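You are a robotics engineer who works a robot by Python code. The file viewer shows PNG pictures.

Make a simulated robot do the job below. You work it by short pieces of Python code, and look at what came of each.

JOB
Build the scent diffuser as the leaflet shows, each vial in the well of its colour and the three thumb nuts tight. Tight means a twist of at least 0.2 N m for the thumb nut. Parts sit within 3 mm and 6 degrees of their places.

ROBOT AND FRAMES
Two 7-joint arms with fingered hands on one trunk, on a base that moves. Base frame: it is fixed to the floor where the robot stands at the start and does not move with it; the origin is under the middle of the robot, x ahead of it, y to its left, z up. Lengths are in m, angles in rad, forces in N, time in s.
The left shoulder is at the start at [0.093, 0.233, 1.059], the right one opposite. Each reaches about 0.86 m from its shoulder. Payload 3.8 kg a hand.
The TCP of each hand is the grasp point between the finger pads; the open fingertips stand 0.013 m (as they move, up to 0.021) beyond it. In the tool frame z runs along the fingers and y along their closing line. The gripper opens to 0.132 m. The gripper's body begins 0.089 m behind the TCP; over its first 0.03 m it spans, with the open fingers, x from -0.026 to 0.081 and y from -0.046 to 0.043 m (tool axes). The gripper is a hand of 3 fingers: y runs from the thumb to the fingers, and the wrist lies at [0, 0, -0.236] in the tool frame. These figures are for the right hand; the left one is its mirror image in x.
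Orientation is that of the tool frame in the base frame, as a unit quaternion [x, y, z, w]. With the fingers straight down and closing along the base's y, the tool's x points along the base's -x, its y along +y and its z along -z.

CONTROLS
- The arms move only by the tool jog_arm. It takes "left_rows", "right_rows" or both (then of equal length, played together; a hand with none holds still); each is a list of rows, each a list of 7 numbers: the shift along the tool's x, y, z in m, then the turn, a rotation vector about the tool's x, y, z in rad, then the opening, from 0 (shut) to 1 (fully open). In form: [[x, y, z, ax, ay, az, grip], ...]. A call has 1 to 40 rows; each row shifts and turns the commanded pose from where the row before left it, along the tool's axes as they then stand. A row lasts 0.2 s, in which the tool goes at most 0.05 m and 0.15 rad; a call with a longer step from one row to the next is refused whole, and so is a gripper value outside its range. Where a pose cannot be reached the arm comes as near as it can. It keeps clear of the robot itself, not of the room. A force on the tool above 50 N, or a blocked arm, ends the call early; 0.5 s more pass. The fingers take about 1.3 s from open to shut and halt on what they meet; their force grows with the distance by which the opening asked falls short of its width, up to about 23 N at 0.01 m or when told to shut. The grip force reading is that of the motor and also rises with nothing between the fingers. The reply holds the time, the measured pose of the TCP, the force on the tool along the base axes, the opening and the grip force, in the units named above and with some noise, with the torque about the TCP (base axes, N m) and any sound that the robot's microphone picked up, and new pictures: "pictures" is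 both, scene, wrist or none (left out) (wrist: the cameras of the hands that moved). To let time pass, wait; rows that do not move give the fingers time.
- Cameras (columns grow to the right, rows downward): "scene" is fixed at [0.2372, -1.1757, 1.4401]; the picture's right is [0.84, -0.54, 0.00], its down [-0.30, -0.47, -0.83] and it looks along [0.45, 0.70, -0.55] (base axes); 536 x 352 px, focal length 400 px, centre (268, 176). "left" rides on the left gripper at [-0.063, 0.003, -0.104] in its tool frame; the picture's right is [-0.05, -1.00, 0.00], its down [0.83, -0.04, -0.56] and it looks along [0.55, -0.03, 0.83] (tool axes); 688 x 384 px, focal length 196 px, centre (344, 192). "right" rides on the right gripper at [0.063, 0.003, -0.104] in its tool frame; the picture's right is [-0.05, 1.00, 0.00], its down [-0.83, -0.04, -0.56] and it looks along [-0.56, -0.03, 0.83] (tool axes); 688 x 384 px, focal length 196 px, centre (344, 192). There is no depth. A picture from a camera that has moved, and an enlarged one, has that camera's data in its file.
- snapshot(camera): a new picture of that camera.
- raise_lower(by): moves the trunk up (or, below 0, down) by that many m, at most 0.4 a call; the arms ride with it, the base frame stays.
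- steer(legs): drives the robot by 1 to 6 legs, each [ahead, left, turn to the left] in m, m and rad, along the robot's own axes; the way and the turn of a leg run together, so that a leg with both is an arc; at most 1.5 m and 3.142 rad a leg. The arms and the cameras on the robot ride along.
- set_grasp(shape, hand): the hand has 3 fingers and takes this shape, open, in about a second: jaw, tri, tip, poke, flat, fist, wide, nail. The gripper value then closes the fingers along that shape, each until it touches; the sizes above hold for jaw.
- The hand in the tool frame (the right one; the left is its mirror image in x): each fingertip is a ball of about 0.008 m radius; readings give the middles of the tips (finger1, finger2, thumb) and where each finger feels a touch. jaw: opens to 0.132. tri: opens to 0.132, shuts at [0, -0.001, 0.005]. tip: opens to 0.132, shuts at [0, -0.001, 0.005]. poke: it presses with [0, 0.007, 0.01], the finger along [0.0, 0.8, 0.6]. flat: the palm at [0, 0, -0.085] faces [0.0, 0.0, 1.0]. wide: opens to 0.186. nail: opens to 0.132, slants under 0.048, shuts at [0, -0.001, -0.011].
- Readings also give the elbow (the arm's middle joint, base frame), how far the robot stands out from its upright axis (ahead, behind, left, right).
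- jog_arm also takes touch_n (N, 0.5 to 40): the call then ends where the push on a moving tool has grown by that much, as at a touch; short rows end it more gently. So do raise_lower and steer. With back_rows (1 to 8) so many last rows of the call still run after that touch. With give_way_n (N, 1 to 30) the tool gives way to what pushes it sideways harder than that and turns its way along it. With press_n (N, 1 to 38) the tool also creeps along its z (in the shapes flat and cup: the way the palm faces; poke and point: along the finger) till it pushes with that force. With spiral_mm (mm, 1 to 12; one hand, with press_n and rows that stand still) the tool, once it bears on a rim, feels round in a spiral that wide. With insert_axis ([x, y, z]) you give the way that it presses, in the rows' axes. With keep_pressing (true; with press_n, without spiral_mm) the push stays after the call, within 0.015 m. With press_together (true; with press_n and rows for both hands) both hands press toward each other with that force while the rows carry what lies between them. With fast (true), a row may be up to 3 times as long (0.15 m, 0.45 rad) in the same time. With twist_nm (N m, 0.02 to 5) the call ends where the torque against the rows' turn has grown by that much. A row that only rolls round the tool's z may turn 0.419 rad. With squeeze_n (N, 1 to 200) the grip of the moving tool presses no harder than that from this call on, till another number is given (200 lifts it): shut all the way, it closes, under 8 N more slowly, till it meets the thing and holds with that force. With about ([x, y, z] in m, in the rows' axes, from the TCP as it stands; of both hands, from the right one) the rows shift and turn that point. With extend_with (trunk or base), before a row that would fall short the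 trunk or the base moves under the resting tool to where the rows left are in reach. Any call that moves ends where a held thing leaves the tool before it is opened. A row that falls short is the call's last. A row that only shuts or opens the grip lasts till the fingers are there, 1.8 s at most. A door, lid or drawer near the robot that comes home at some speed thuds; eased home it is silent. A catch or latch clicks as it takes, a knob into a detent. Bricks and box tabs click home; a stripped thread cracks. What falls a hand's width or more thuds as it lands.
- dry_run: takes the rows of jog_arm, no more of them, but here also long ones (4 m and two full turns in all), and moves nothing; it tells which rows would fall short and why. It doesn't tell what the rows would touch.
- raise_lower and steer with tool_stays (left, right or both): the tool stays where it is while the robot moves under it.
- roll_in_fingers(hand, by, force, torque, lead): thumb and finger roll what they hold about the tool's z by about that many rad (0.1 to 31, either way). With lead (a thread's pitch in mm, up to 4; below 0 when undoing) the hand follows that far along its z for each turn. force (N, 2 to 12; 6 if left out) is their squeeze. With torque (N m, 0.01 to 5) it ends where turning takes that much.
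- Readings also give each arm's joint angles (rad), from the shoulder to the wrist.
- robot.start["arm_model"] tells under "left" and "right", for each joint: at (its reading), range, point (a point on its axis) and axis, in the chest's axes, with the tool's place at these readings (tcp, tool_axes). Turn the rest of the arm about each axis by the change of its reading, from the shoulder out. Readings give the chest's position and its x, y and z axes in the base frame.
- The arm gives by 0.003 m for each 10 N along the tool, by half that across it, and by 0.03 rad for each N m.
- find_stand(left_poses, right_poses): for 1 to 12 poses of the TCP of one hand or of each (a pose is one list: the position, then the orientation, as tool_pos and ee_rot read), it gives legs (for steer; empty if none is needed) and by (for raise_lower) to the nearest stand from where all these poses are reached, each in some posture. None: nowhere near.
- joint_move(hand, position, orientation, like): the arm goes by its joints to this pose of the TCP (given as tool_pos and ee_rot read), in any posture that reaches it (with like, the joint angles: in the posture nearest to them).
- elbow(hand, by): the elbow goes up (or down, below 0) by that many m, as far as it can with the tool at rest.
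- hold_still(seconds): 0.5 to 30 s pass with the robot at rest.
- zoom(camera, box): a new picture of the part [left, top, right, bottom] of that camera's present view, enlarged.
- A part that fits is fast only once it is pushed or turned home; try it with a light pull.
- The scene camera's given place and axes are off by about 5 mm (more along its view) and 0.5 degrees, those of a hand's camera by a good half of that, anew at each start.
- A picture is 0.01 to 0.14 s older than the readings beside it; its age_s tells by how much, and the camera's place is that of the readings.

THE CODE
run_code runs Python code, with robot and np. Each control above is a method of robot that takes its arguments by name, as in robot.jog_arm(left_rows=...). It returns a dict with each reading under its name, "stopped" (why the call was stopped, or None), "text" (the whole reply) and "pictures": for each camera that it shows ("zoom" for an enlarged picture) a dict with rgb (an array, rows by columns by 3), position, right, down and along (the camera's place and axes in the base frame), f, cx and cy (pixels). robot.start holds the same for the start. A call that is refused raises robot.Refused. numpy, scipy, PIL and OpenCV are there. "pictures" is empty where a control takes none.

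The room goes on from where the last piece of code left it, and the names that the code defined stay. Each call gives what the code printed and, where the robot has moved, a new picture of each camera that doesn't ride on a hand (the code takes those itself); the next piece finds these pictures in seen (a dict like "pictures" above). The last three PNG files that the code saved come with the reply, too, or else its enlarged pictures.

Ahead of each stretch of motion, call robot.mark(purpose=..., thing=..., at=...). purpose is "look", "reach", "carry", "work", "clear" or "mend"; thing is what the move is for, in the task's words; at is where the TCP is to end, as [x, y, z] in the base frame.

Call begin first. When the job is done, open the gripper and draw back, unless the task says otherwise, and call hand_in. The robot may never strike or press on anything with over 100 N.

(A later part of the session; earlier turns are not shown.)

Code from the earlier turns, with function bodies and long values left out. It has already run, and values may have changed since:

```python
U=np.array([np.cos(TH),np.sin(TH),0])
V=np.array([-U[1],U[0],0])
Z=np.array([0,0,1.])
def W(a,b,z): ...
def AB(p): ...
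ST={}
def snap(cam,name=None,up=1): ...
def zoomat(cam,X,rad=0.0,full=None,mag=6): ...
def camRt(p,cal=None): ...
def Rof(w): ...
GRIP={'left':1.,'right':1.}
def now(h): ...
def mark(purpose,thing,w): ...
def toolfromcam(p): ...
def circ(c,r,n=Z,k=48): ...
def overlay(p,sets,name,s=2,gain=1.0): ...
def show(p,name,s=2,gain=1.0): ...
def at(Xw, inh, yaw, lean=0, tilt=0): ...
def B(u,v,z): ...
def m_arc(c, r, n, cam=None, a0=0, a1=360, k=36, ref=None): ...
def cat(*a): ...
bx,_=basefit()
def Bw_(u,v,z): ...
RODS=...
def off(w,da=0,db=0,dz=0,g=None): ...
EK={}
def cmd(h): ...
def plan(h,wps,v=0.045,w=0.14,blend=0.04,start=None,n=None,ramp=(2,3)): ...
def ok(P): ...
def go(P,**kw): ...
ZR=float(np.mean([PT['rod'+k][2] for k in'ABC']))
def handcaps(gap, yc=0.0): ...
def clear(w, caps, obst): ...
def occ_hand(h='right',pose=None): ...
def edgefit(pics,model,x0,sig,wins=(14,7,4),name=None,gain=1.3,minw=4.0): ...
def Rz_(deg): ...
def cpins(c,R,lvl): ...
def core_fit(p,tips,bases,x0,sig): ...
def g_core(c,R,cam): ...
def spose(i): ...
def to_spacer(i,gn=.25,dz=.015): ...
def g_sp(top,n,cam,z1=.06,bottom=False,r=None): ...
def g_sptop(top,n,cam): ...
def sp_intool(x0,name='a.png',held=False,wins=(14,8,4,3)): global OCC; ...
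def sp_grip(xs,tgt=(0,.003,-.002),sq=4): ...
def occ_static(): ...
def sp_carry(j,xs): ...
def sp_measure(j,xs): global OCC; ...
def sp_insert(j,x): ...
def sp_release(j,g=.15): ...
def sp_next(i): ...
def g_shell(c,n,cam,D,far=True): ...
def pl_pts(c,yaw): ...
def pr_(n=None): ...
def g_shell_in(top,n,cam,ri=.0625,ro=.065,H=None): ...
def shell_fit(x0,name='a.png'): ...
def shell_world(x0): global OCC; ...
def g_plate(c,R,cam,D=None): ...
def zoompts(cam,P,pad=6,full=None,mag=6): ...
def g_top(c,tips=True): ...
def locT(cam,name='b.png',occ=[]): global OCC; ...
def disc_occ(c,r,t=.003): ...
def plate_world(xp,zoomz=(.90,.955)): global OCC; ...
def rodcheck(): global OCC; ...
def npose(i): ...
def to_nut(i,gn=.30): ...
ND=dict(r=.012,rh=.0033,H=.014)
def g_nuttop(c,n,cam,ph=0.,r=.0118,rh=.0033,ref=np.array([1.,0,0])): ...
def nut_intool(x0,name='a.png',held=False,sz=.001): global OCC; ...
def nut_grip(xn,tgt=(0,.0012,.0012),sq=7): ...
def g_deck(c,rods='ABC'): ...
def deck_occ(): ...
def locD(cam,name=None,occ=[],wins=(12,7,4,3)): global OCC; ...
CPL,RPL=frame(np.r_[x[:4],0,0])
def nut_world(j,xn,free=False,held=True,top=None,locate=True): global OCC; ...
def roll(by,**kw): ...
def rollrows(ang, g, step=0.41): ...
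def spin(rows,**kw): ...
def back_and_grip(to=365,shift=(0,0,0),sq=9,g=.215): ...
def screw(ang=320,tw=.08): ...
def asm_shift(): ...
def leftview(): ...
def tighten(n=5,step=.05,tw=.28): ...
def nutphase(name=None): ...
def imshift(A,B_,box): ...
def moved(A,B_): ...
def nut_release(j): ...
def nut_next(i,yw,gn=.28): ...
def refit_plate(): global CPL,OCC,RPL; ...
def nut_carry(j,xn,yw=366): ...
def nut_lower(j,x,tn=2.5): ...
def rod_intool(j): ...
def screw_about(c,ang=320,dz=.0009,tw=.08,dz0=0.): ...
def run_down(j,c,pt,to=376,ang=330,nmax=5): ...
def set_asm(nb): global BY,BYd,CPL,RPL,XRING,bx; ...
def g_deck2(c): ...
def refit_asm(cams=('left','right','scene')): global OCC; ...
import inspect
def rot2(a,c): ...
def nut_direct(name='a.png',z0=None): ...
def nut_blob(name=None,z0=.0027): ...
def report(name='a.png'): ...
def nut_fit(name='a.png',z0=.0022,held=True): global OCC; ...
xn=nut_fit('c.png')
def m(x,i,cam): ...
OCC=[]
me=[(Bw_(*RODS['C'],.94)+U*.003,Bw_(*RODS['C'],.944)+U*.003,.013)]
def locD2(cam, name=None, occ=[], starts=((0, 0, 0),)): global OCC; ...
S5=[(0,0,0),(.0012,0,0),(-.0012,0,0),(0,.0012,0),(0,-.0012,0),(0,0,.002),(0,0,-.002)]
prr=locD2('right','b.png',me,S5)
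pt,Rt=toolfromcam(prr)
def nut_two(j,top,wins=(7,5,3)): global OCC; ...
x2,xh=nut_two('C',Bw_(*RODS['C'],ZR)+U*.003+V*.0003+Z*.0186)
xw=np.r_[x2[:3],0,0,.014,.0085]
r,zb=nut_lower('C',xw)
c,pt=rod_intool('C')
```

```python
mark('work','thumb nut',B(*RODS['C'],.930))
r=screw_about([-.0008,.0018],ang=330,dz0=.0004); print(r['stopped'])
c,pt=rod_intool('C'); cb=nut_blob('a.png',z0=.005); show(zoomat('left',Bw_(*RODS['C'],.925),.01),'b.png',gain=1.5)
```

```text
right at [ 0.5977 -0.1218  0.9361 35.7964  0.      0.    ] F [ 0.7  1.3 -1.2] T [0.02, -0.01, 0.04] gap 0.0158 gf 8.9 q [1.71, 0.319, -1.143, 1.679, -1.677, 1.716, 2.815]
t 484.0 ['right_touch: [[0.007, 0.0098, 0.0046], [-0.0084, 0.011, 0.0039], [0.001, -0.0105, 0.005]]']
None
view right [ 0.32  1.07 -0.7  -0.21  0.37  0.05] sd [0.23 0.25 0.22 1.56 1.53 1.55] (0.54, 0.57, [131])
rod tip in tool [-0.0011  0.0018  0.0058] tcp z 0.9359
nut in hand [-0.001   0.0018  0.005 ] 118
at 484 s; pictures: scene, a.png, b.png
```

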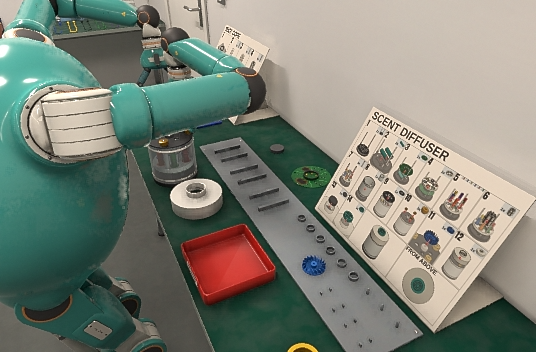

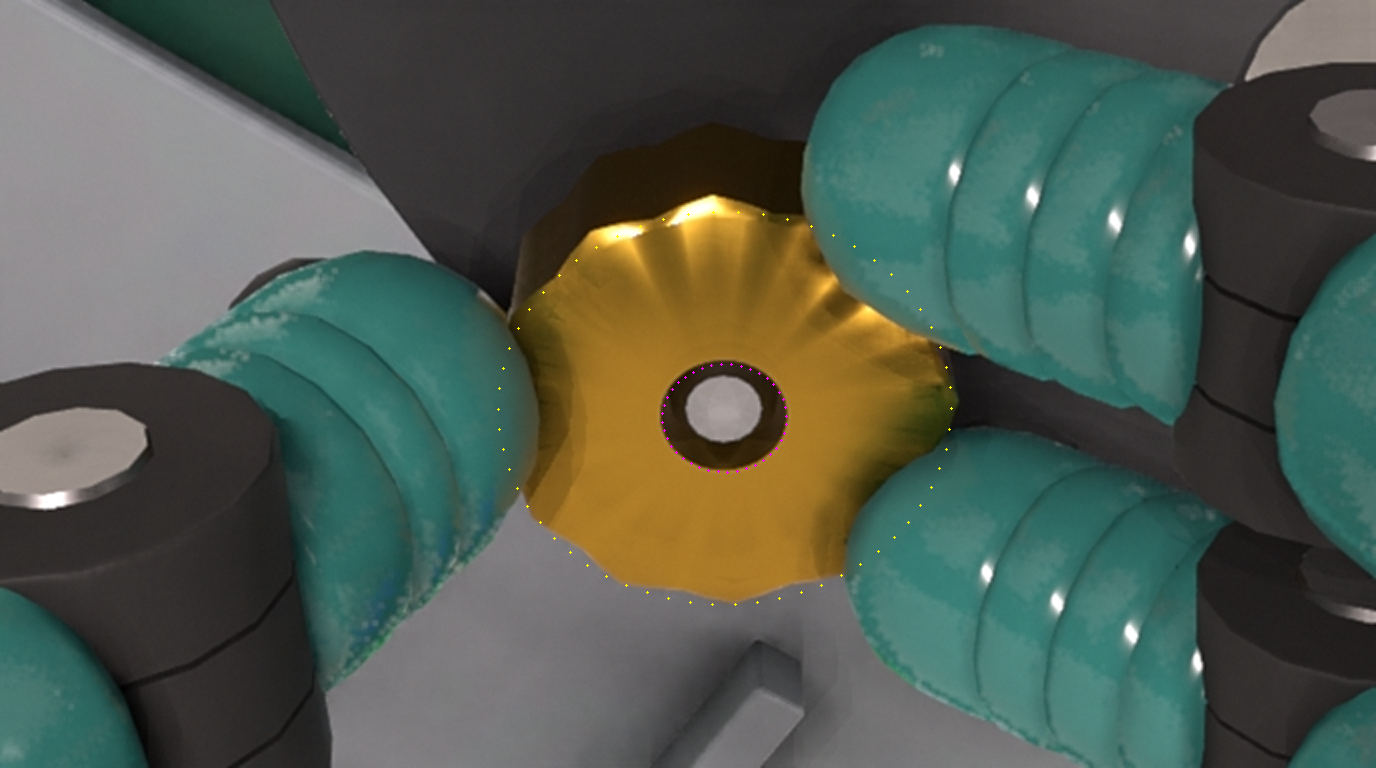

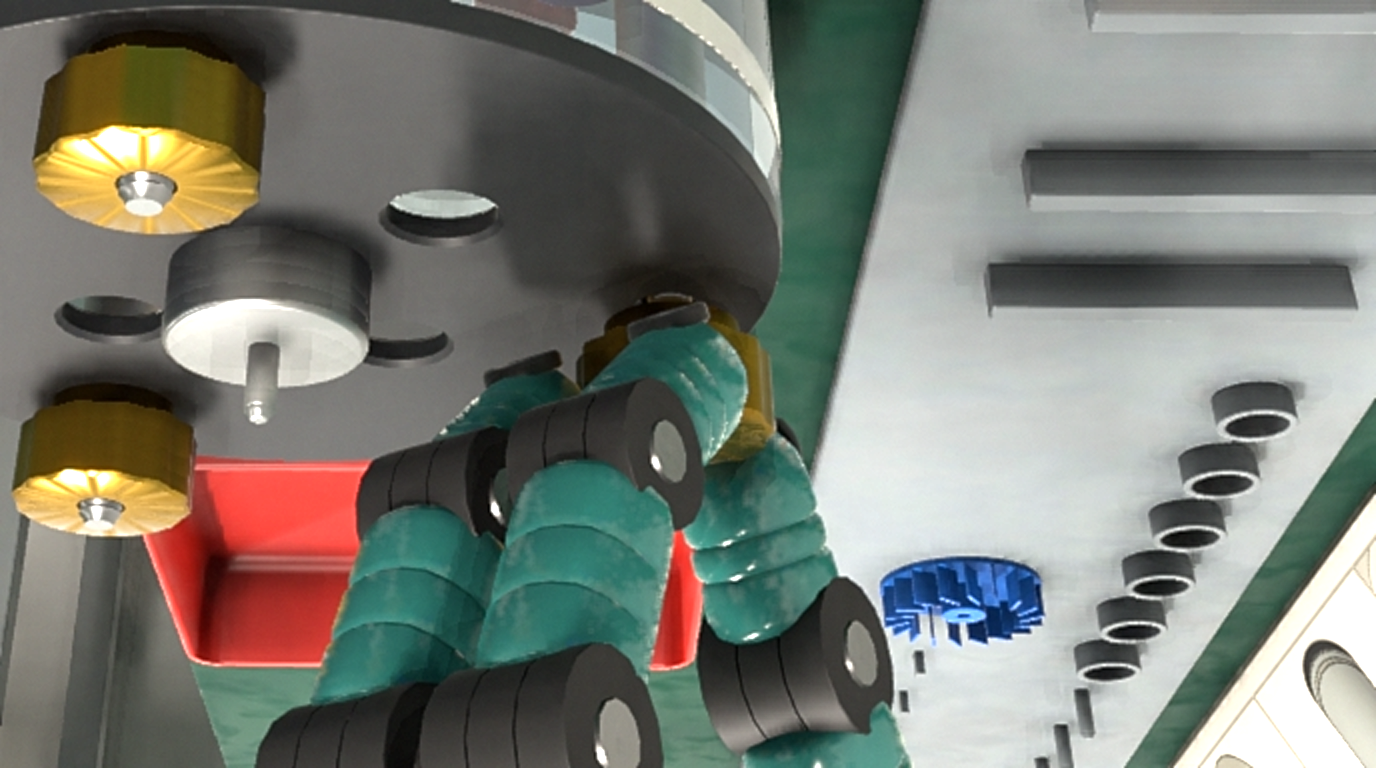

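```python
sh=(-.001,.0018,float(pt[2]-.9303))
for k in range(3):
    r=back_and_grip(to=366,shift=sh if k==0 else (0,0,0)); print(ST['right_touch'])
    r=screw(334)
    if r['stopped']: break
c,pt=rod_intool('C'); cb=nut_blob('a.png',z0=.002); show(zoomat('left',Bw_(*RODS['C'],.925),.01),'b.png',gain=1.5)
```

```text
right at [  0.5962  -0.1189   0.9312 365.8854   0.       0.    ] F [-0.9  0.9  0.1] T [-0.01, 0.02, -0.03] gap 0.0172 gf 4.1 q [1.806, 0.349, -1.269, 1.672, -1.59, 1.585, -2.941]
t 488.9 ['right_touch: [[0.0067, 0.0079, 0.0054], -, [-0.001, -0.0117, 0.0043]]']
[[0.0067, 0.0079, 0.0054], None, [-0.001, -0.0117, 0.0043]]
right at [ 0.5968 -0.1191  0.9302 31.8779 -0.1976 -0.1629] F [ 0.5 -0.8  0.6] T [0.01, 0.01, 0.02] gap 0.0151 gf 5.8 q [1.712, 0.318, -1.166, 1.674, -1.679, 1.691, 2.882]
t 492.5 ['right_touch: [[0.0067, 0.0098, 0.0053], [-0.0064, 0.0099, 0.0042], [-0.0006, -0.0116, 0.0035]]']
right at [  0.5963  -0.119    0.9299 366.       0.       0.    ] F [ 0.2 -1.4  0. ] T [-0.01, -0.01, -0.02] gap 0.0161 gf 6.4 q [1.806, 0.351, -1.267, 1.676, -1.593, 1.587, -2.937]
t 498.2 ['right_touch: [[0.0085, 0.0092, 0.0052], [-0.0101, 0.0096, 0.0045], [-0.0018, -0.0122, 0.0042]]']
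[[0.0085, 0.0092, 0.0052], [-0.0101, 0.0096, 0.0045], [-0.0018, -0.0122, 0.0042]]
right at [ 0.5959 -0.1184  0.9294 32.1267  0.      0.    ] F [-0.1 -0.2 -1.2] T [0.04, 0.01, 0.0] gap 0.0149 gf 8.3 q [1.707, 0.314, -1.159, 1.672, -1.684, 1.7, 2.876]
t 502.4 ['right_touch: [[0.0073, 0.0079, 0.0053], [-0.0079, 0.0112, 0.0055], [0.0, -0.0126, 0.0046]]']
right at [  0.5971  -0.1188   0.9305 365.8854   0.       0.    ] F [-0.2  0.8  0.2] T [-0.02, -0.01, 0.02] gap 0.0182 gf 6.3 q [1.805, 0.351, -1.267, 1.67, -1.588, 1.585, -2.941]
t 508.5 ['right_touch: [[0.0071, 0.0097, 0.0049], [-0.0074, 0.0091, 0.005], [0.0024, -0.012, 0.0043]]']
[[0.0071, 0.0097, 0.0049], [-0.0074, 0.0091, 0.005], [0.0024, -0.012, 0.0043]]
right at [ 0.5975 -0.1185  0.9304 31.8779  0.1976  0.1629] F [ 0.5 -0.9  0.4] T [0.0, 0.0, 0.03] gap 0.0182 gf 6.0 q [1.721, 0.314, -1.169, 1.667, -1.672, 1.691, 2.882]
t 512.1 ['right_touch: [[0.0069, 0.01, 0.0051], [-0.0075, 0.0084, 0.0051], [0.0018, -0.0127, 0.0041]]']
view right [-1.07  0.11  1.17 -0.28 -0.08 -0.33] sd [0.23 0.25 0.22 1.56 1.53 1.55] (0.56, 0.6, [125])
rod tip in tool [ 0.0001 -0.     -0.0003] tcp z 0.9298
nut in hand [ 0.0004 -0.0002  0.002 ] 65
at 512 s; pictures: scene, a.png, b.png
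```

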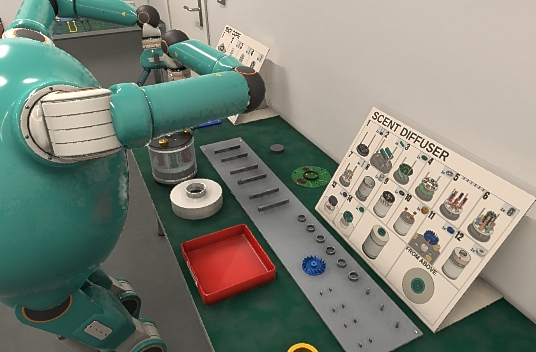

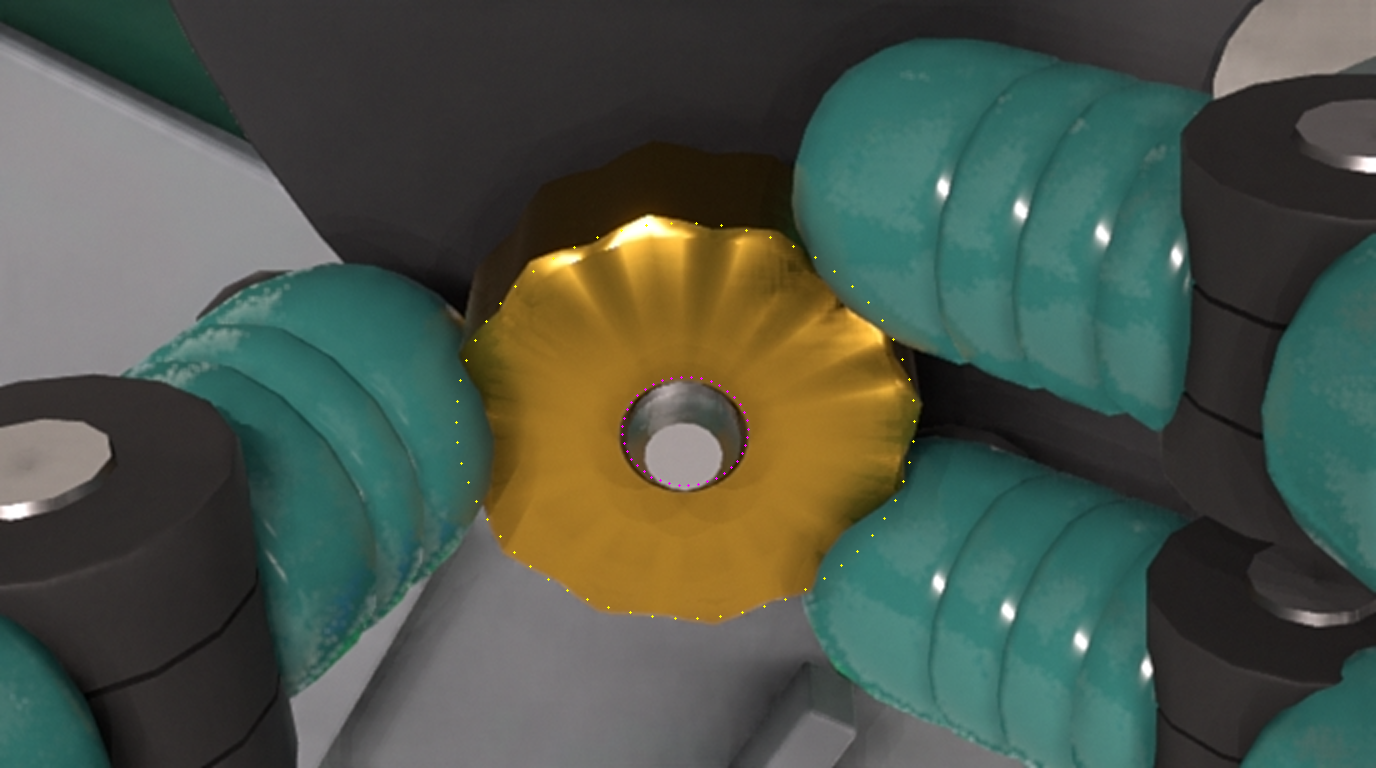

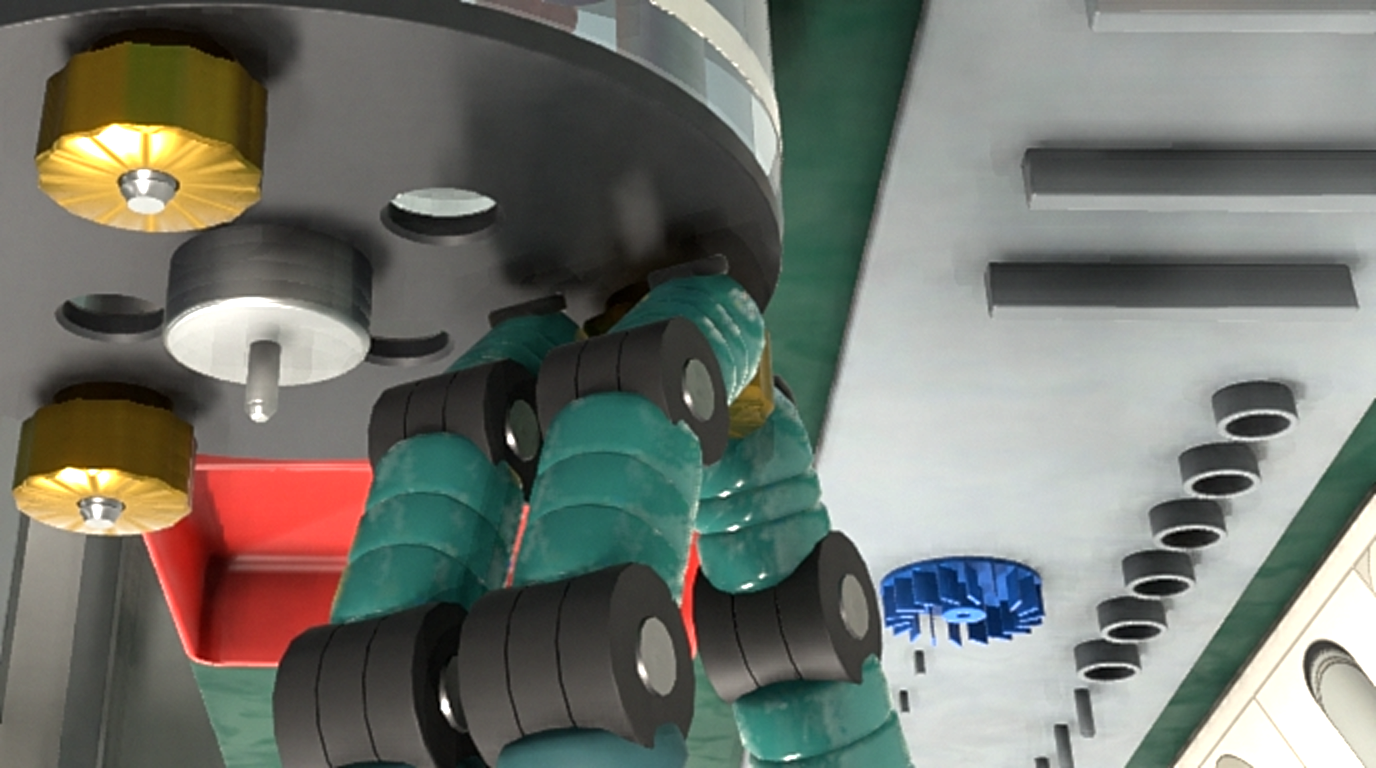

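```python
obs=[(*B(*RODS[k],0)[:2],.9275,.012) for k in 'AB']+[(*B(*RODS[k],0)[:2],.930,.003) for k in 'AB']+[(bx[0],bx[1],.924,.013),(bx[0],bx[1],.933,.002)]
cC=np.array(B(*RODS['C'],0)[:2])
def hand_pts(w,h,gap):
    caps=handcaps(gap); R=Rof(w); p=W(*w[:3]); Q=[]
    for p0,p1,r_ in caps: Q+=[np.r_[p+R@(p0+(p1-p0)*t),r_] for t in np.linspace(0,1,5)]
    sx=1 if h=='right' else -1
    for x_ in np.linspace(-.016,.071,6):
        for y_ in(-.035,0,.035):
            for z_ in(-.099,-.11): Q.append(np.r_[p+R@np.array([sx*x_,y_,z_]),.012])
    for z_ in np.arange(-.14,-.25,-.02): Q.append(np.r_[p+R@np.array([0,0,z_]),.05])
    return np.array(Q)
def hand_gap(wl,gl,wr,gr):
    a=hand_pts(wl,'left',gl); b=hand_pts(wr,'right',gr); return (np.linalg.norm(a[:,None,:3]-b[None,:,:3],axis=2)-a[:,None,3]-b[None,:,3]).min()
for az,rr in((165,.042),(175,.042)):
  for yw,tl in((90,14),(90,24),(110,16),(130,14),(150,12),(60,20)):
    w=np.array([bx[0]+rr*np.cos(np.radians(az)),bx[1]+rr*np.sin(np.radians(az)),.931,yw,0,tl,0])
    P=plan('left',[off(w,-.005,.08,.03,g=0),off(w,0,0,.028,g=0),w],blend=[.03,.01])
    print(az,yw,tl,ok({'left':P}),'room',round(clear(w,handcaps(0),obs)*1000,1),[round(hand_gap(w,0,[*cC,.93,y,0,0],.02)*1000) for y in(100,120,140,160,180,200)])
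```

```text
165 90 14 (True, 'every row is in reach') room 9.5 [3, 7, 7, 7, 7, 5]
165 90 24 (True, 'every row is in reach') room 9.6 [10, 20, 20, 20, 18, 2]
165 110 16 (False, 'left hand would fall short: row 5, 6, 7 (row 5: joint 4 at its end (1 is at the shoulder); short by 0.029 m and 0.017 rad; another posture of the arm reaches the last pose; with extend_with the robot looks for a place from which the rows are in reach)') room 11.7 [19, 19, 19, 19, 19, 7]
165 130 14 (False, 'left hand would fall short: row 6, 7, 8, 9 (row 6: joint 4 at its end (1 is at the shoulder); short by 0.016 m and 0.087 rad; another posture of the arm reaches the last pose; with extend_with the robot looks for a place from which the rows are in reach)') room 14.0 [23, 23, 23, 23, 23, 20]
165 150 12 (False, 'left hand would fall short: row 8, 9, 10, 11, 12 (row 8: joint 4 at its end (1 is at the shoulder); short by 0.014 m and 0.122 rad; the last pose is in reach with the trunk moved by -0.15 m; with extend_with the robot looks for a place from which the rows are in reach)') room 12.6 [22, 22, 22, 22, 22, 22]
165 60 20 (True, 'every row is in reach') room 8.8 [-15, -8, -8, -8, -8, -8]
175 90 14 (True, 'every row is in reach') room 8.8 [-3, 4, 4, 4, 4, 4]
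175 90 24 (True, 'every row is in reach') room 8.8 [4, 17, 17, 17, 17, 6]
175 110 16 (False, 'left hand would fall short: row 5, 6, 7 (row 5: joint 4, 6 at its end (1 is at the shoulder); short by 0.033 m and 0.017 rad; another posture of the arm reaches the last pose; with extend_with the robot looks for a place from which the rows are in reach)') room 10.5 [13, 17, 17, 17, 17, 9]
175 130 14 (False, 'left hand would fall short: row 6, 7, 8, 9 (row 6: joint 4 at its end (1 is at the shoulder); short by 0.015 m and 0.07 rad; the last pose is in reach with the trunk moved by -0.15 m; with extend_with the robot looks for a place from which the rows are in reach)') room 13.1 [21, 21, 21, 21, 21, 20]
175 150 12 (False, 'left hand would fall short: row 8, 9, 10, 11, 12 (row 8: joint 4 at its end (1 is at the shoulder); short by 0.013 m and 0.105 rad; the last pose is in reach with the trunk moved by -0.15 m; with extend_with the robot looks for a place from which the rows are in reach)') room 12.6 [21, 21, 21, 21, 21, 21]
175 60 20 (True, 'every row is in reach') room 9.5 [-20, -12, -12, -12, -12, -12]
at 512 s; pictures: scene
```

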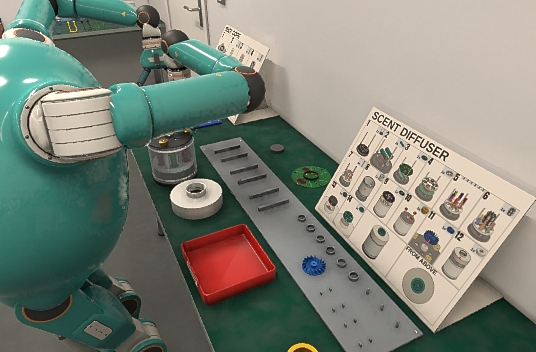

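```python
r=back_and_grip(to=366); print(ST['right_touch'])
r=spin([[0,0,0,0,0,.18,0],[0,0,0,0,0,.36,0]]+[[0,0,0,0,0,.41,0]]*7+[[0,0,0,0,0,.3,0]]+[[0,0,0,0,0,.2,0]]*8,twist_nm=.08); print(r['stopped'])
cb=report(); show(zoomat('left',Bw_(*RODS['C'],.925),.01),'b.png',gain=1.5)
```

```text
right at [  0.5952  -0.1173   0.9306 365.8854  -0.1146   0.0001] F [-0.1  0.7 -0.3] T [-0.01, -0.01, 0.0] gap 0.0189 gf 5.7 q [1.808, 0.351, -1.271, 1.672, -1.588, 1.58, -2.939]
t 517.8 ['right_touch: [[0.0065, 0.0068, 0.0055], [-0.0069, 0.01, 0.0048], [-0.0014, -0.0131, 0.0044]]']
[[0.0065, 0.0068, 0.0055], [-0.0069, 0.01, 0.0048], [-0.0014, -0.0131, 0.0044]]
right at [  0.5971  -0.1198   0.9306 146.1216  -0.1764   0.1859] F [ 0.7 -0.7  0.4] T [-0.02, 0.0, 0.0] gap 0.016 gf 9.2 q [1.754, 0.332, -1.213, 1.667, -1.637, 1.648, 0.888]
t 520.7 ['right_touch: [[0.0066, 0.008, 0.0048], [-0.0081, 0.0088, 0.0047], [0.0001, -0.0116, 0.0045]]', 'stopped in row 12 (right hand): the torque grew by the amount asked; the commanded pose is now the measured one']
stopped in row 12 (right hand): the torque grew by the amount asked; the commanded pose is now the measured one
F tool [ 1.   0.2 -0.4] Tz 0.0 [[0.012, 0.011, 0.0053], [-0.0113, 0.0137, 0.0046], [-0.0005, -0.0186, 0.0033]] left [-0.1, -0.1, 0.2] [-0.0121, 0.0634, 0.0051] [0.586, 0.0232, 0.9554]
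nut in hand [-0.0004 -0.0008  0.0027] 184
at 521 s; pictures: scene, a.png, b.png
```

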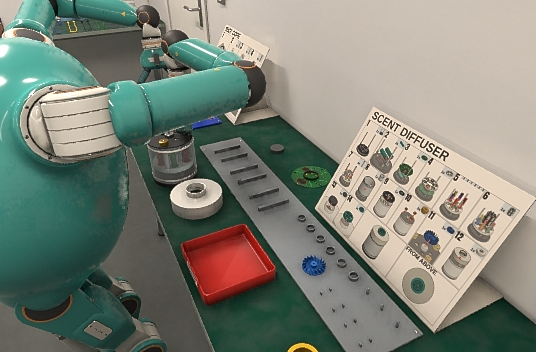

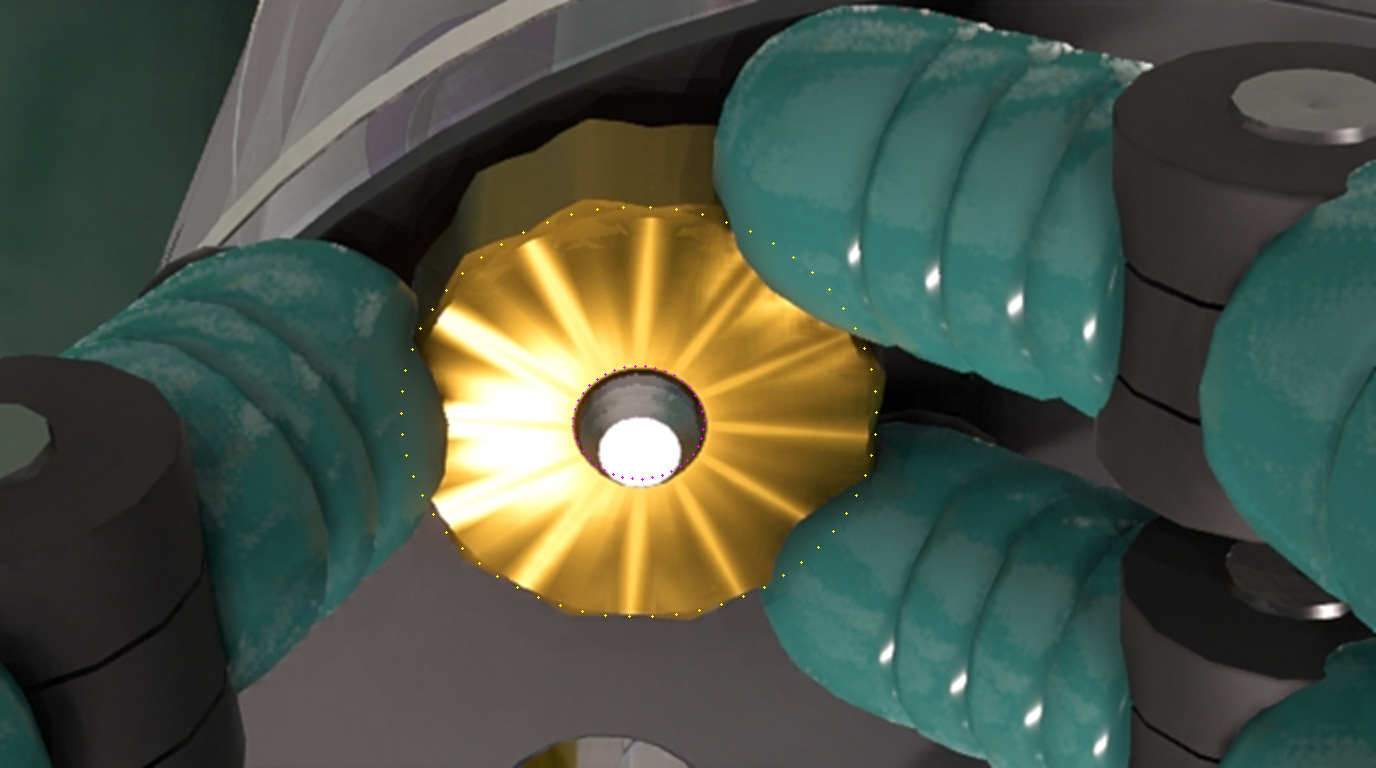

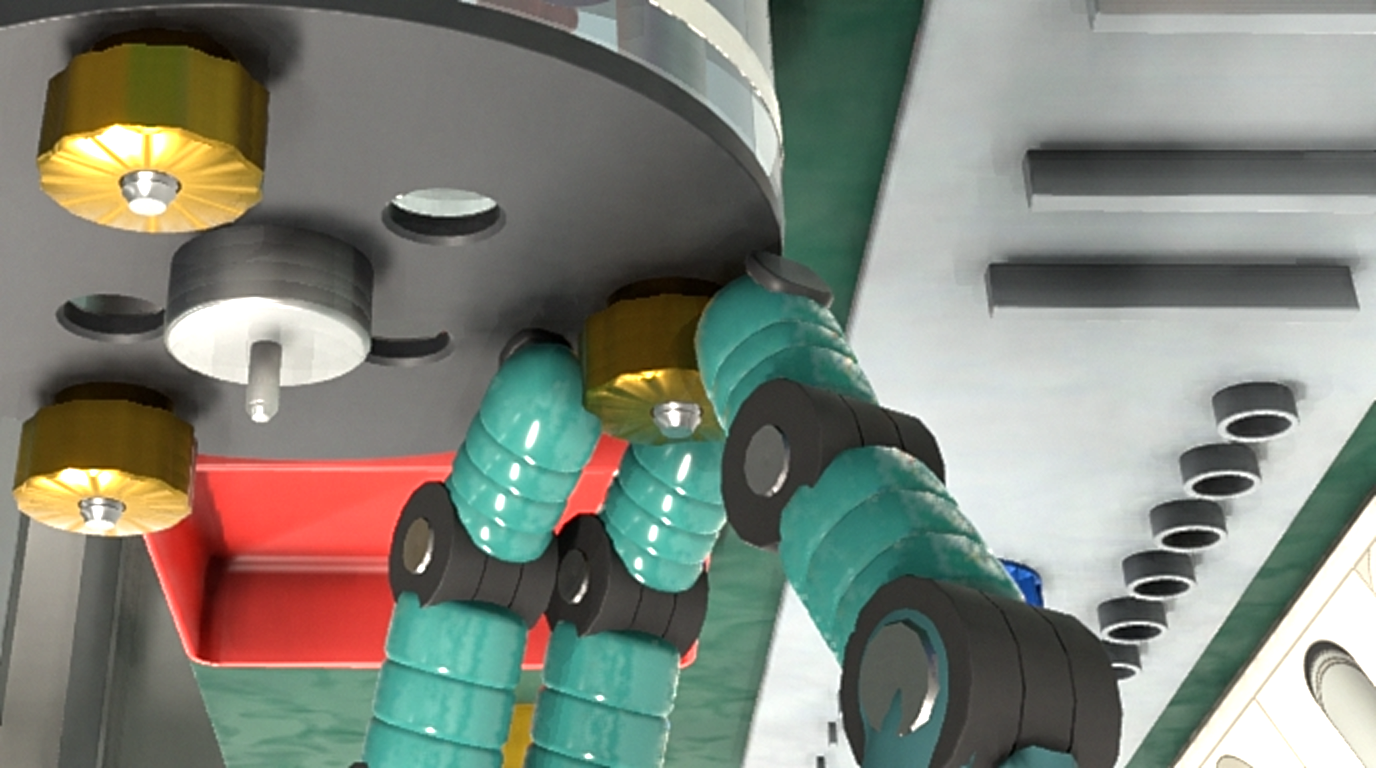

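```python
az,rr=160,.039
wL=np.array([bx[0]+rr*np.cos(np.radians(az)),bx[1]+rr*np.sin(np.radians(az)),.9365,90,0,24,0]); print(wL,clear(off(wL,dz=-.006),handcaps(0),obs))
pt,Rt=EK['right'][:2]; nutw=AB(pt+Rt@np.array([cb[0],cb[1],0])); wR=np.r_[at(nutw,(.0028,.0022,0),180),.23]; wR[2]=.9303; print(cmd('right'),wR)
PLl=plan('left',[(.535,.03,.96,88,0,21,0),off(wL,.002,.012,.026,g=0),off(wL,0,0,.018,g=0)],v=.017,blend=[.04,.008]); n=len(PLl)
c0=np.r_[cmd('right'),0]
PRr=plan('right',[off(c0,g=.23),wR],w=.1,blend=.001,ramp=(0,2)); print(len(PLl),len(PRr)); PRr=np.vstack([PRr,np.repeat(PRr[-1:],n-len(PRr),0)])
print(PRr[:10].round(4))
gl=[max(.111-.033*.2*max(k-1,0),0) for k in range(n)]
print([round(hand_gap(PLl[k],gl[k],PRr[k],.03)*1000) for k in range(n)],[round(clear(PLl[k],handcaps(gl[k]),obs)*1000) for k in range(n)],ok({'left':PLl,'right':PRr}))
```

```text
[ 0.5098 -0.0949  0.9365 90.      0.     24.      0.    ] 0.007080644369681531
[  0.5971  -0.1198   0.9306 146.1216  -0.1764   0.1859] [  0.5944  -0.1168   0.9303 180.       0.       0.       0.23  ]
16 9
[[  0.5971  -0.1198   0.9306 146.1216  -0.1764   0.1859   0.    ]
 [  0.5969  -0.1196   0.9306 148.2734  -0.1652   0.1741   0.1802]
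 [  0.5965  -0.1192   0.9305 153.5612  -0.1376   0.1451   0.2292]
 [  0.5961  -0.1187   0.9305 158.8489  -0.1101   0.1161   0.23  ]
 [  0.5957  -0.1182   0.9304 164.1367  -0.0826   0.087    0.23  ]
 [  0.5953  -0.1177   0.9304 169.4245  -0.0551   0.058    0.23  ]
 [  0.5948  -0.1172   0.9303 174.7122  -0.0275   0.029    0.23  ]
 [  0.5946  -0.1169   0.9303 178.2374  -0.0092   0.0097   0.23  ]
 [  0.5944  -0.1168   0.9303 180.       0.       0.       0.23  ]
 [  0.5944  -0.1168   0.9303 180.       0.       0.       0.23  ]]
[137, 131, 120, 106, 92, 77, 63, 50, 37, 25, 17, 13, 8, 6, 7, 8] [117, 114, 106, 97, 87, 78, 68, 55, 41, 29, 22, 20, 22, 23, 18, 17] (True, 'every row is in reach')
at 521 s; pictures: scene
```

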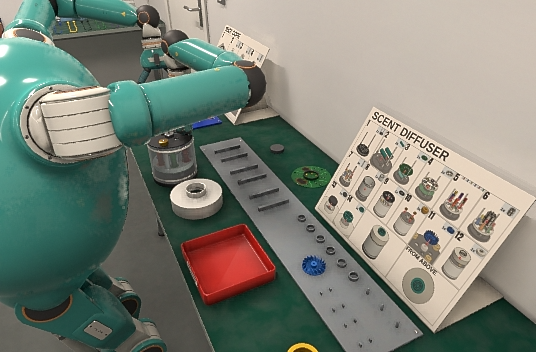

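```python
az,rr=166,.043
wL=np.array([bx[0]+rr*np.cos(np.radians(az)),bx[1]+rr*np.sin(np.radians(az)),.9365,92,0,25,0]); print(wL,clear(off(wL,dz=-.006),handcaps(0),obs))
wR=np.r_[at(nutw,(.0028,.0022,0),168),.23]; wR[2]=.9303
PLl=plan('left',[(.535,.03,.96,88,0,21,0),off(wL,.001,.012,.026,g=0),off(wL,0,0,.018,g=0)],v=.016,blend=[.04,.008]); n=len(PLl)
c1=off(c0,g=.23); GRIP['right']=.23; PRr=plan('right',[wR],w=.11,ramp=(1,2)); GRIP['right']=0
PRr=np.vstack([c0,c1,PRr,np.repeat(PRr[-1:],n-len(PRr)-2,0)])
gl=[max(.111-.036*.2*max(k-1,0),0) for k in range(n)]
print([round(hand_gap(PLl[k],gl[k],PRr[k],.03)*1000) for k in range(n)],[round(clear(PLl[k],handcaps(gl[k]),obs)*1000) for k in range(n)],ok({'left':PLl,'right':PRr}))
print([round(hand_gap(off(wL,dz=-.004),0,[*wR[:3],y,0,0],.016)*1000) for y in(100,110,120,140,160,168)])
R=Rof(wL); q=AB(W(*wL[:3])+R@np.array([-.012,.008,.012])); print(q,np.hypot(q[0]-bx[0],q[1]-bx[1]))
```

```text
[ 0.5047 -0.0979  0.9365 92.      0.     25.      0.    ] 0.010278693506571021
[137, 132, 125, 111, 97, 83, 70, 59, 49, 41, 35, 31, 25, 19, 18, 15, 14] [117, 114, 107, 97, 88, 79, 70, 59, 45, 32, 24, 19, 19, 24, 27, 24, 24] (True, 'every row is in reach')
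[10, 16, 21, 21, 21, 21]
[ 0.4965 -0.0924  0.9206] 0.05239872977127065
at 521 s; pictures: scene
```

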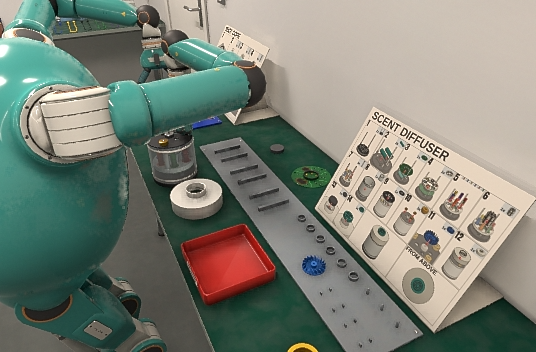

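```python
mark('reach','motor plate, to hold the diffuser still',wL)
r=go({'left':PLl,'right':PRr},squeeze_n=22)
print(ST['left_fingertips'])
cb=nut_blob('a.png'); show(zoomat('right',W(*wL[:2],.93),.05),'b.png'); p=snap('left','c.png')
```

```text
left at [ 0.5048 -0.0968  0.954  91.9283 -0.0072 25.1019] F [ 0.2 -0.7 -0.4] T [0.04, 0.02, -0.03] gap 0.0 gf 19.6 q [1.033, 1.353, -0.635, 2.508, -1.395, 1.292, 1.201]
right at [  0.5945  -0.1152   0.9289 167.6979  -0.1861  -0.4344] F [ 0.4  0.3 -0.1] T [-0.02, -0.02, 0.01] gap 0.0305 gf 0.0 q [1.759, 0.323, -1.22, 1.655, -1.628, 1.634, 0.51]
t 524.4 []
[[-0.012, 0.0037, 0.005], [0.012, 0.0039, 0.0047], [0.0003, -0.0084, 0.0041]]
nut in hand [0.0024 0.0026 0.0027] 50
at 524 s; pictures: scene, a.png, b.png, c.png
```

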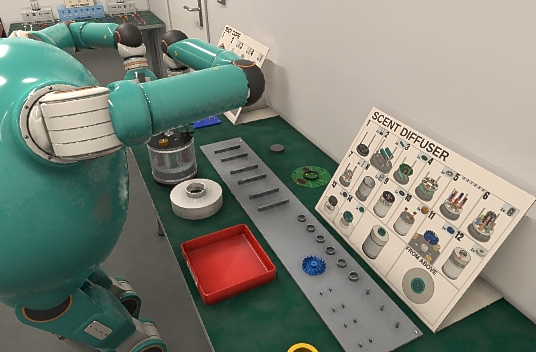

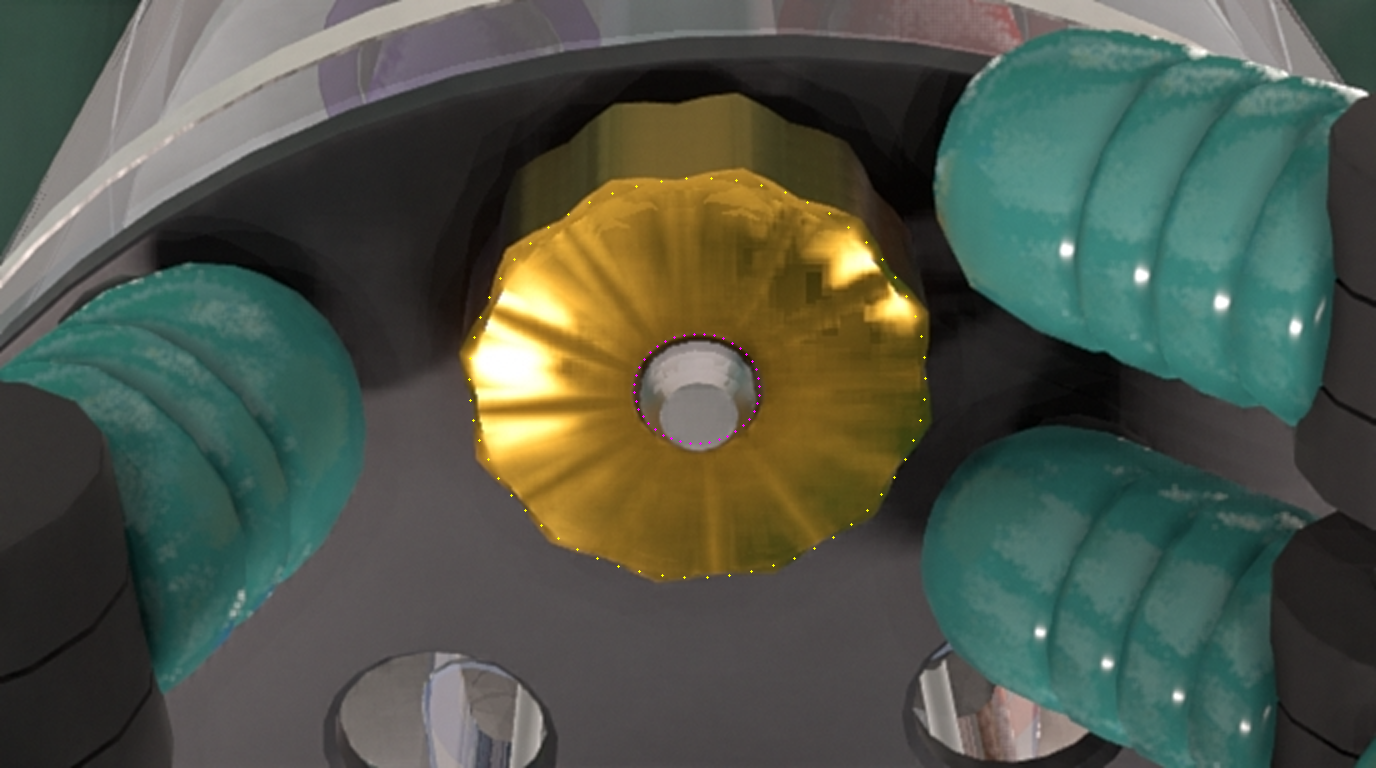

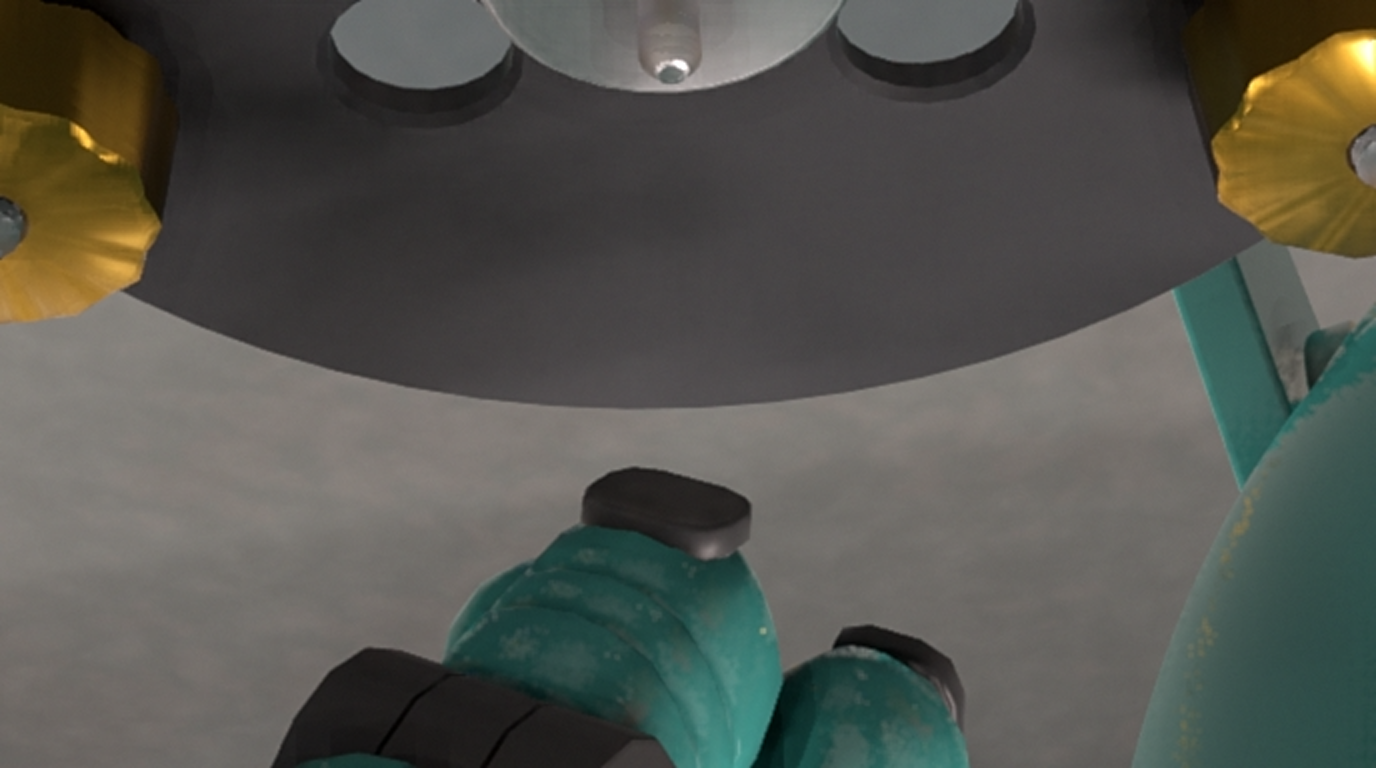

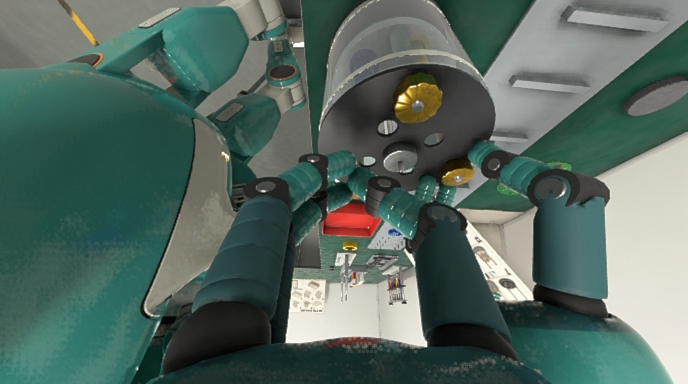

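```python
mark('work','motor plate, held down while the thumb nut is tightened',off(wL,dz=-.004))
w0=np.r_[cmd('left'),0]
r=go({'left':np.array([w0,off(w0,0,0,-.007),off(w0,0,0,-.014),off(w0,0,0,-.018)])})
ax=[float(v) for v in (-Z)@EK['left'][1]]
r=go({'left':np.array([np.r_[cmd('left'),0]]*7)},press_n=16,keep_pressing=True,insert_axis=ax)
print(r['stopped'],ST['left_touch'],ST['left_mean force'],ST['left_fingertips']); cb=nut_blob('a.png')
```

```text
left at [ 0.5062 -0.0982  0.9362 91.8339 -0.0722 25.0075] F [ 0.1 -0.2 -0.1] T [-0.01, 0.04, -0.01] gap 0.0 gf 22.4 q [0.995, 1.337, -0.668, 2.508, -1.461, 1.272, 1.19]
t 525.5 []
left at [ 0.5053 -0.0962  0.9316 91.781   0.4371 24.9888] F [-0.4 -0.3 16. ] T [0.28, 0.03, -0.02] gap 0.0 gf 22.0 q [0.981, 1.333, -0.677, 2.508, -1.487, 1.267, 1.187]
t 527.2 ['left_mean force: [-0.96, 1.38, 13.84]', 'left_touch: [[-0.0113, -0.0007, 0.0079], -, -]', 'right_mean force: [-0.19, 0.03, -0.06]']
None [[-0.0113, -0.0007, 0.0079], None, None] [-0.96, 1.38, 13.84] [[-0.0115, 0.0015, 0.0045], [0.0123, 0.0021, 0.0037], [-0.0007, -0.002, 0.0017]]
nut in hand [ 0.006  -0.0024  0.0027] 19
at 527 s; pictures: scene, a.png
```

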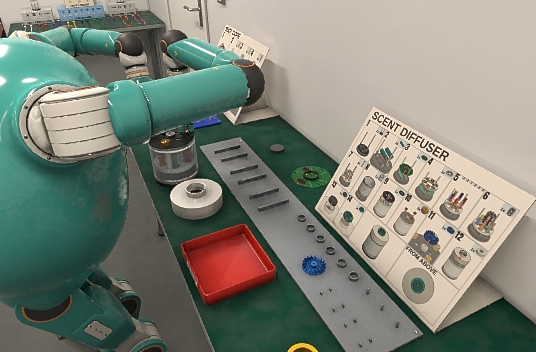

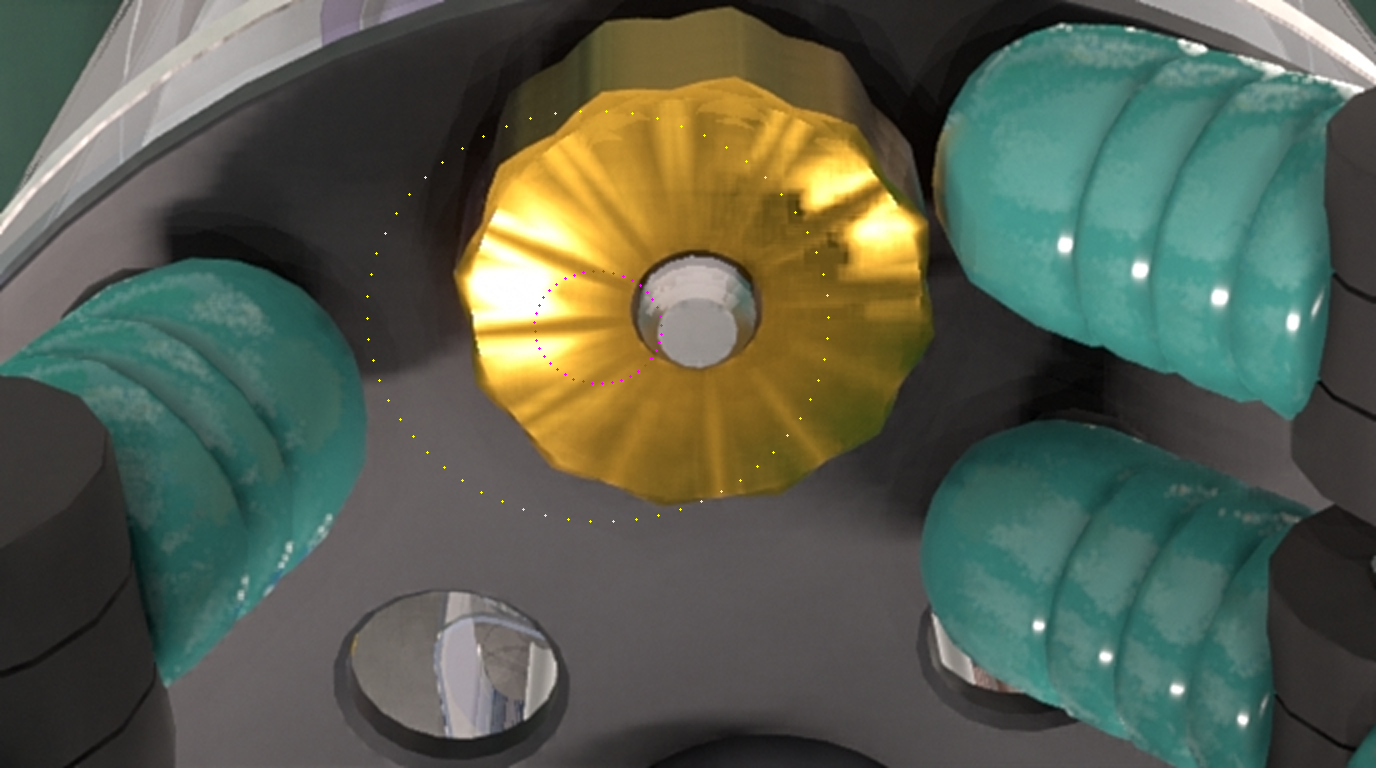

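```python
print(r['text']); print(cmd('right'),now('right'))
p=zoomat('scene',Bw_(0,0,.86),.09); cam=camRt(p)[1]
overlay(p,[circ(CPL,.0648,Z,80),circ(Bw_(0,0,.786),.066,Z,80)],'a.png')
p=zoompts('left',np.vstack([circ(CPL,.07,Z,16),circ(Bw_(0,0,.786),.07,Z,16)])); overlay(p,[circ(CPL,.0648,Z,80),circ(Bw_(0,0,.786),.066,Z,80)],'b.png')
p=zoompts('right',np.vstack([circ(CPL,.07,Z,16),circ(Bw_(0,0,.786),.07,Z,16)])); overlay(p,[circ(CPL,.0648,Z,80),circ(Bw_(0,0,.786),.066,Z,80)],'c.png')
```

```text
clock: 527.2
left_tool_pos: [0.4925, -0.1485, 0.9316]
left_ee_rot: [-0.664, 0.716, -0.15, -0.156]
left_force: [-0.4, -0.3, 16.0]
left_mean force: [-0.96, 1.38, 13.84]
left_still pressing with: 16
left_wrist_torque: [0.28, 0.03, -0.02]
left_finger_gap: 0.0
left_finger_force: 22.0
left_shape: wide
left_fingertips: [[-0.0115, 0.0015, 0.0045], [0.0123, 0.0021, 0.0037], [-0.0007, -0.002, 0.0017]]
left_touch: [[-0.0113, -0.0007, 0.0079], -, -]
left_joint angles: [0.981, 1.333, -0.677, 2.508, -1.487, 1.267, 1.187]
left_elbow: [0.3882, 0.225, 1.115]
right_tool_pos: [0.5799, -0.1779, 0.9303]
right_ee_rot: [0.987, -0.159, -0.002, 0.001]
right_force: [0.2, -0.8, 0.6]
right_mean force: [-0.19, 0.03, -0.06]
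right_wrist_torque: [-0.03, 0.03, 0.0]
right_finger_gap: 0.0305
right_finger_force: 0.0
right_shape: tip
right_fingertips: [[0.0123, 0.0231, 0.0058], [-0.0121, 0.0237, 0.0051], [0.0001, -0.0236, 0.0048]]
right_joint angles: [1.759, 0.323, -1.22, 1.655, -1.628, 1.634, 0.51]
right_elbow: [0.6106, -0.4733, 1.1486]
left joints allow a turn about the tool's z of: [4.189, -1.745]
trunk travel left (down, up): [-0.452, 0.03]
robot x, y, heading: [0.2247, -0.3096, 0.074]
stands out: [0.45, 0.28, 0.585, 0.305]
chest position: [0.2283, -0.3071, 1.1568]
chest axes: [[0.9646, 0.0751, -0.253], [-0.0775, 0.997, 0.0003], [0.2523, 0.0193, 0.9675]]
[  0.5947  -0.1157   0.9296 167.8485  -0.0935  -0.217 ] [  0.5953  -0.1163   0.9303 167.6975  -0.1496  -0.2081]
at 531 s; pictures: a.png, b.png, c.png
```

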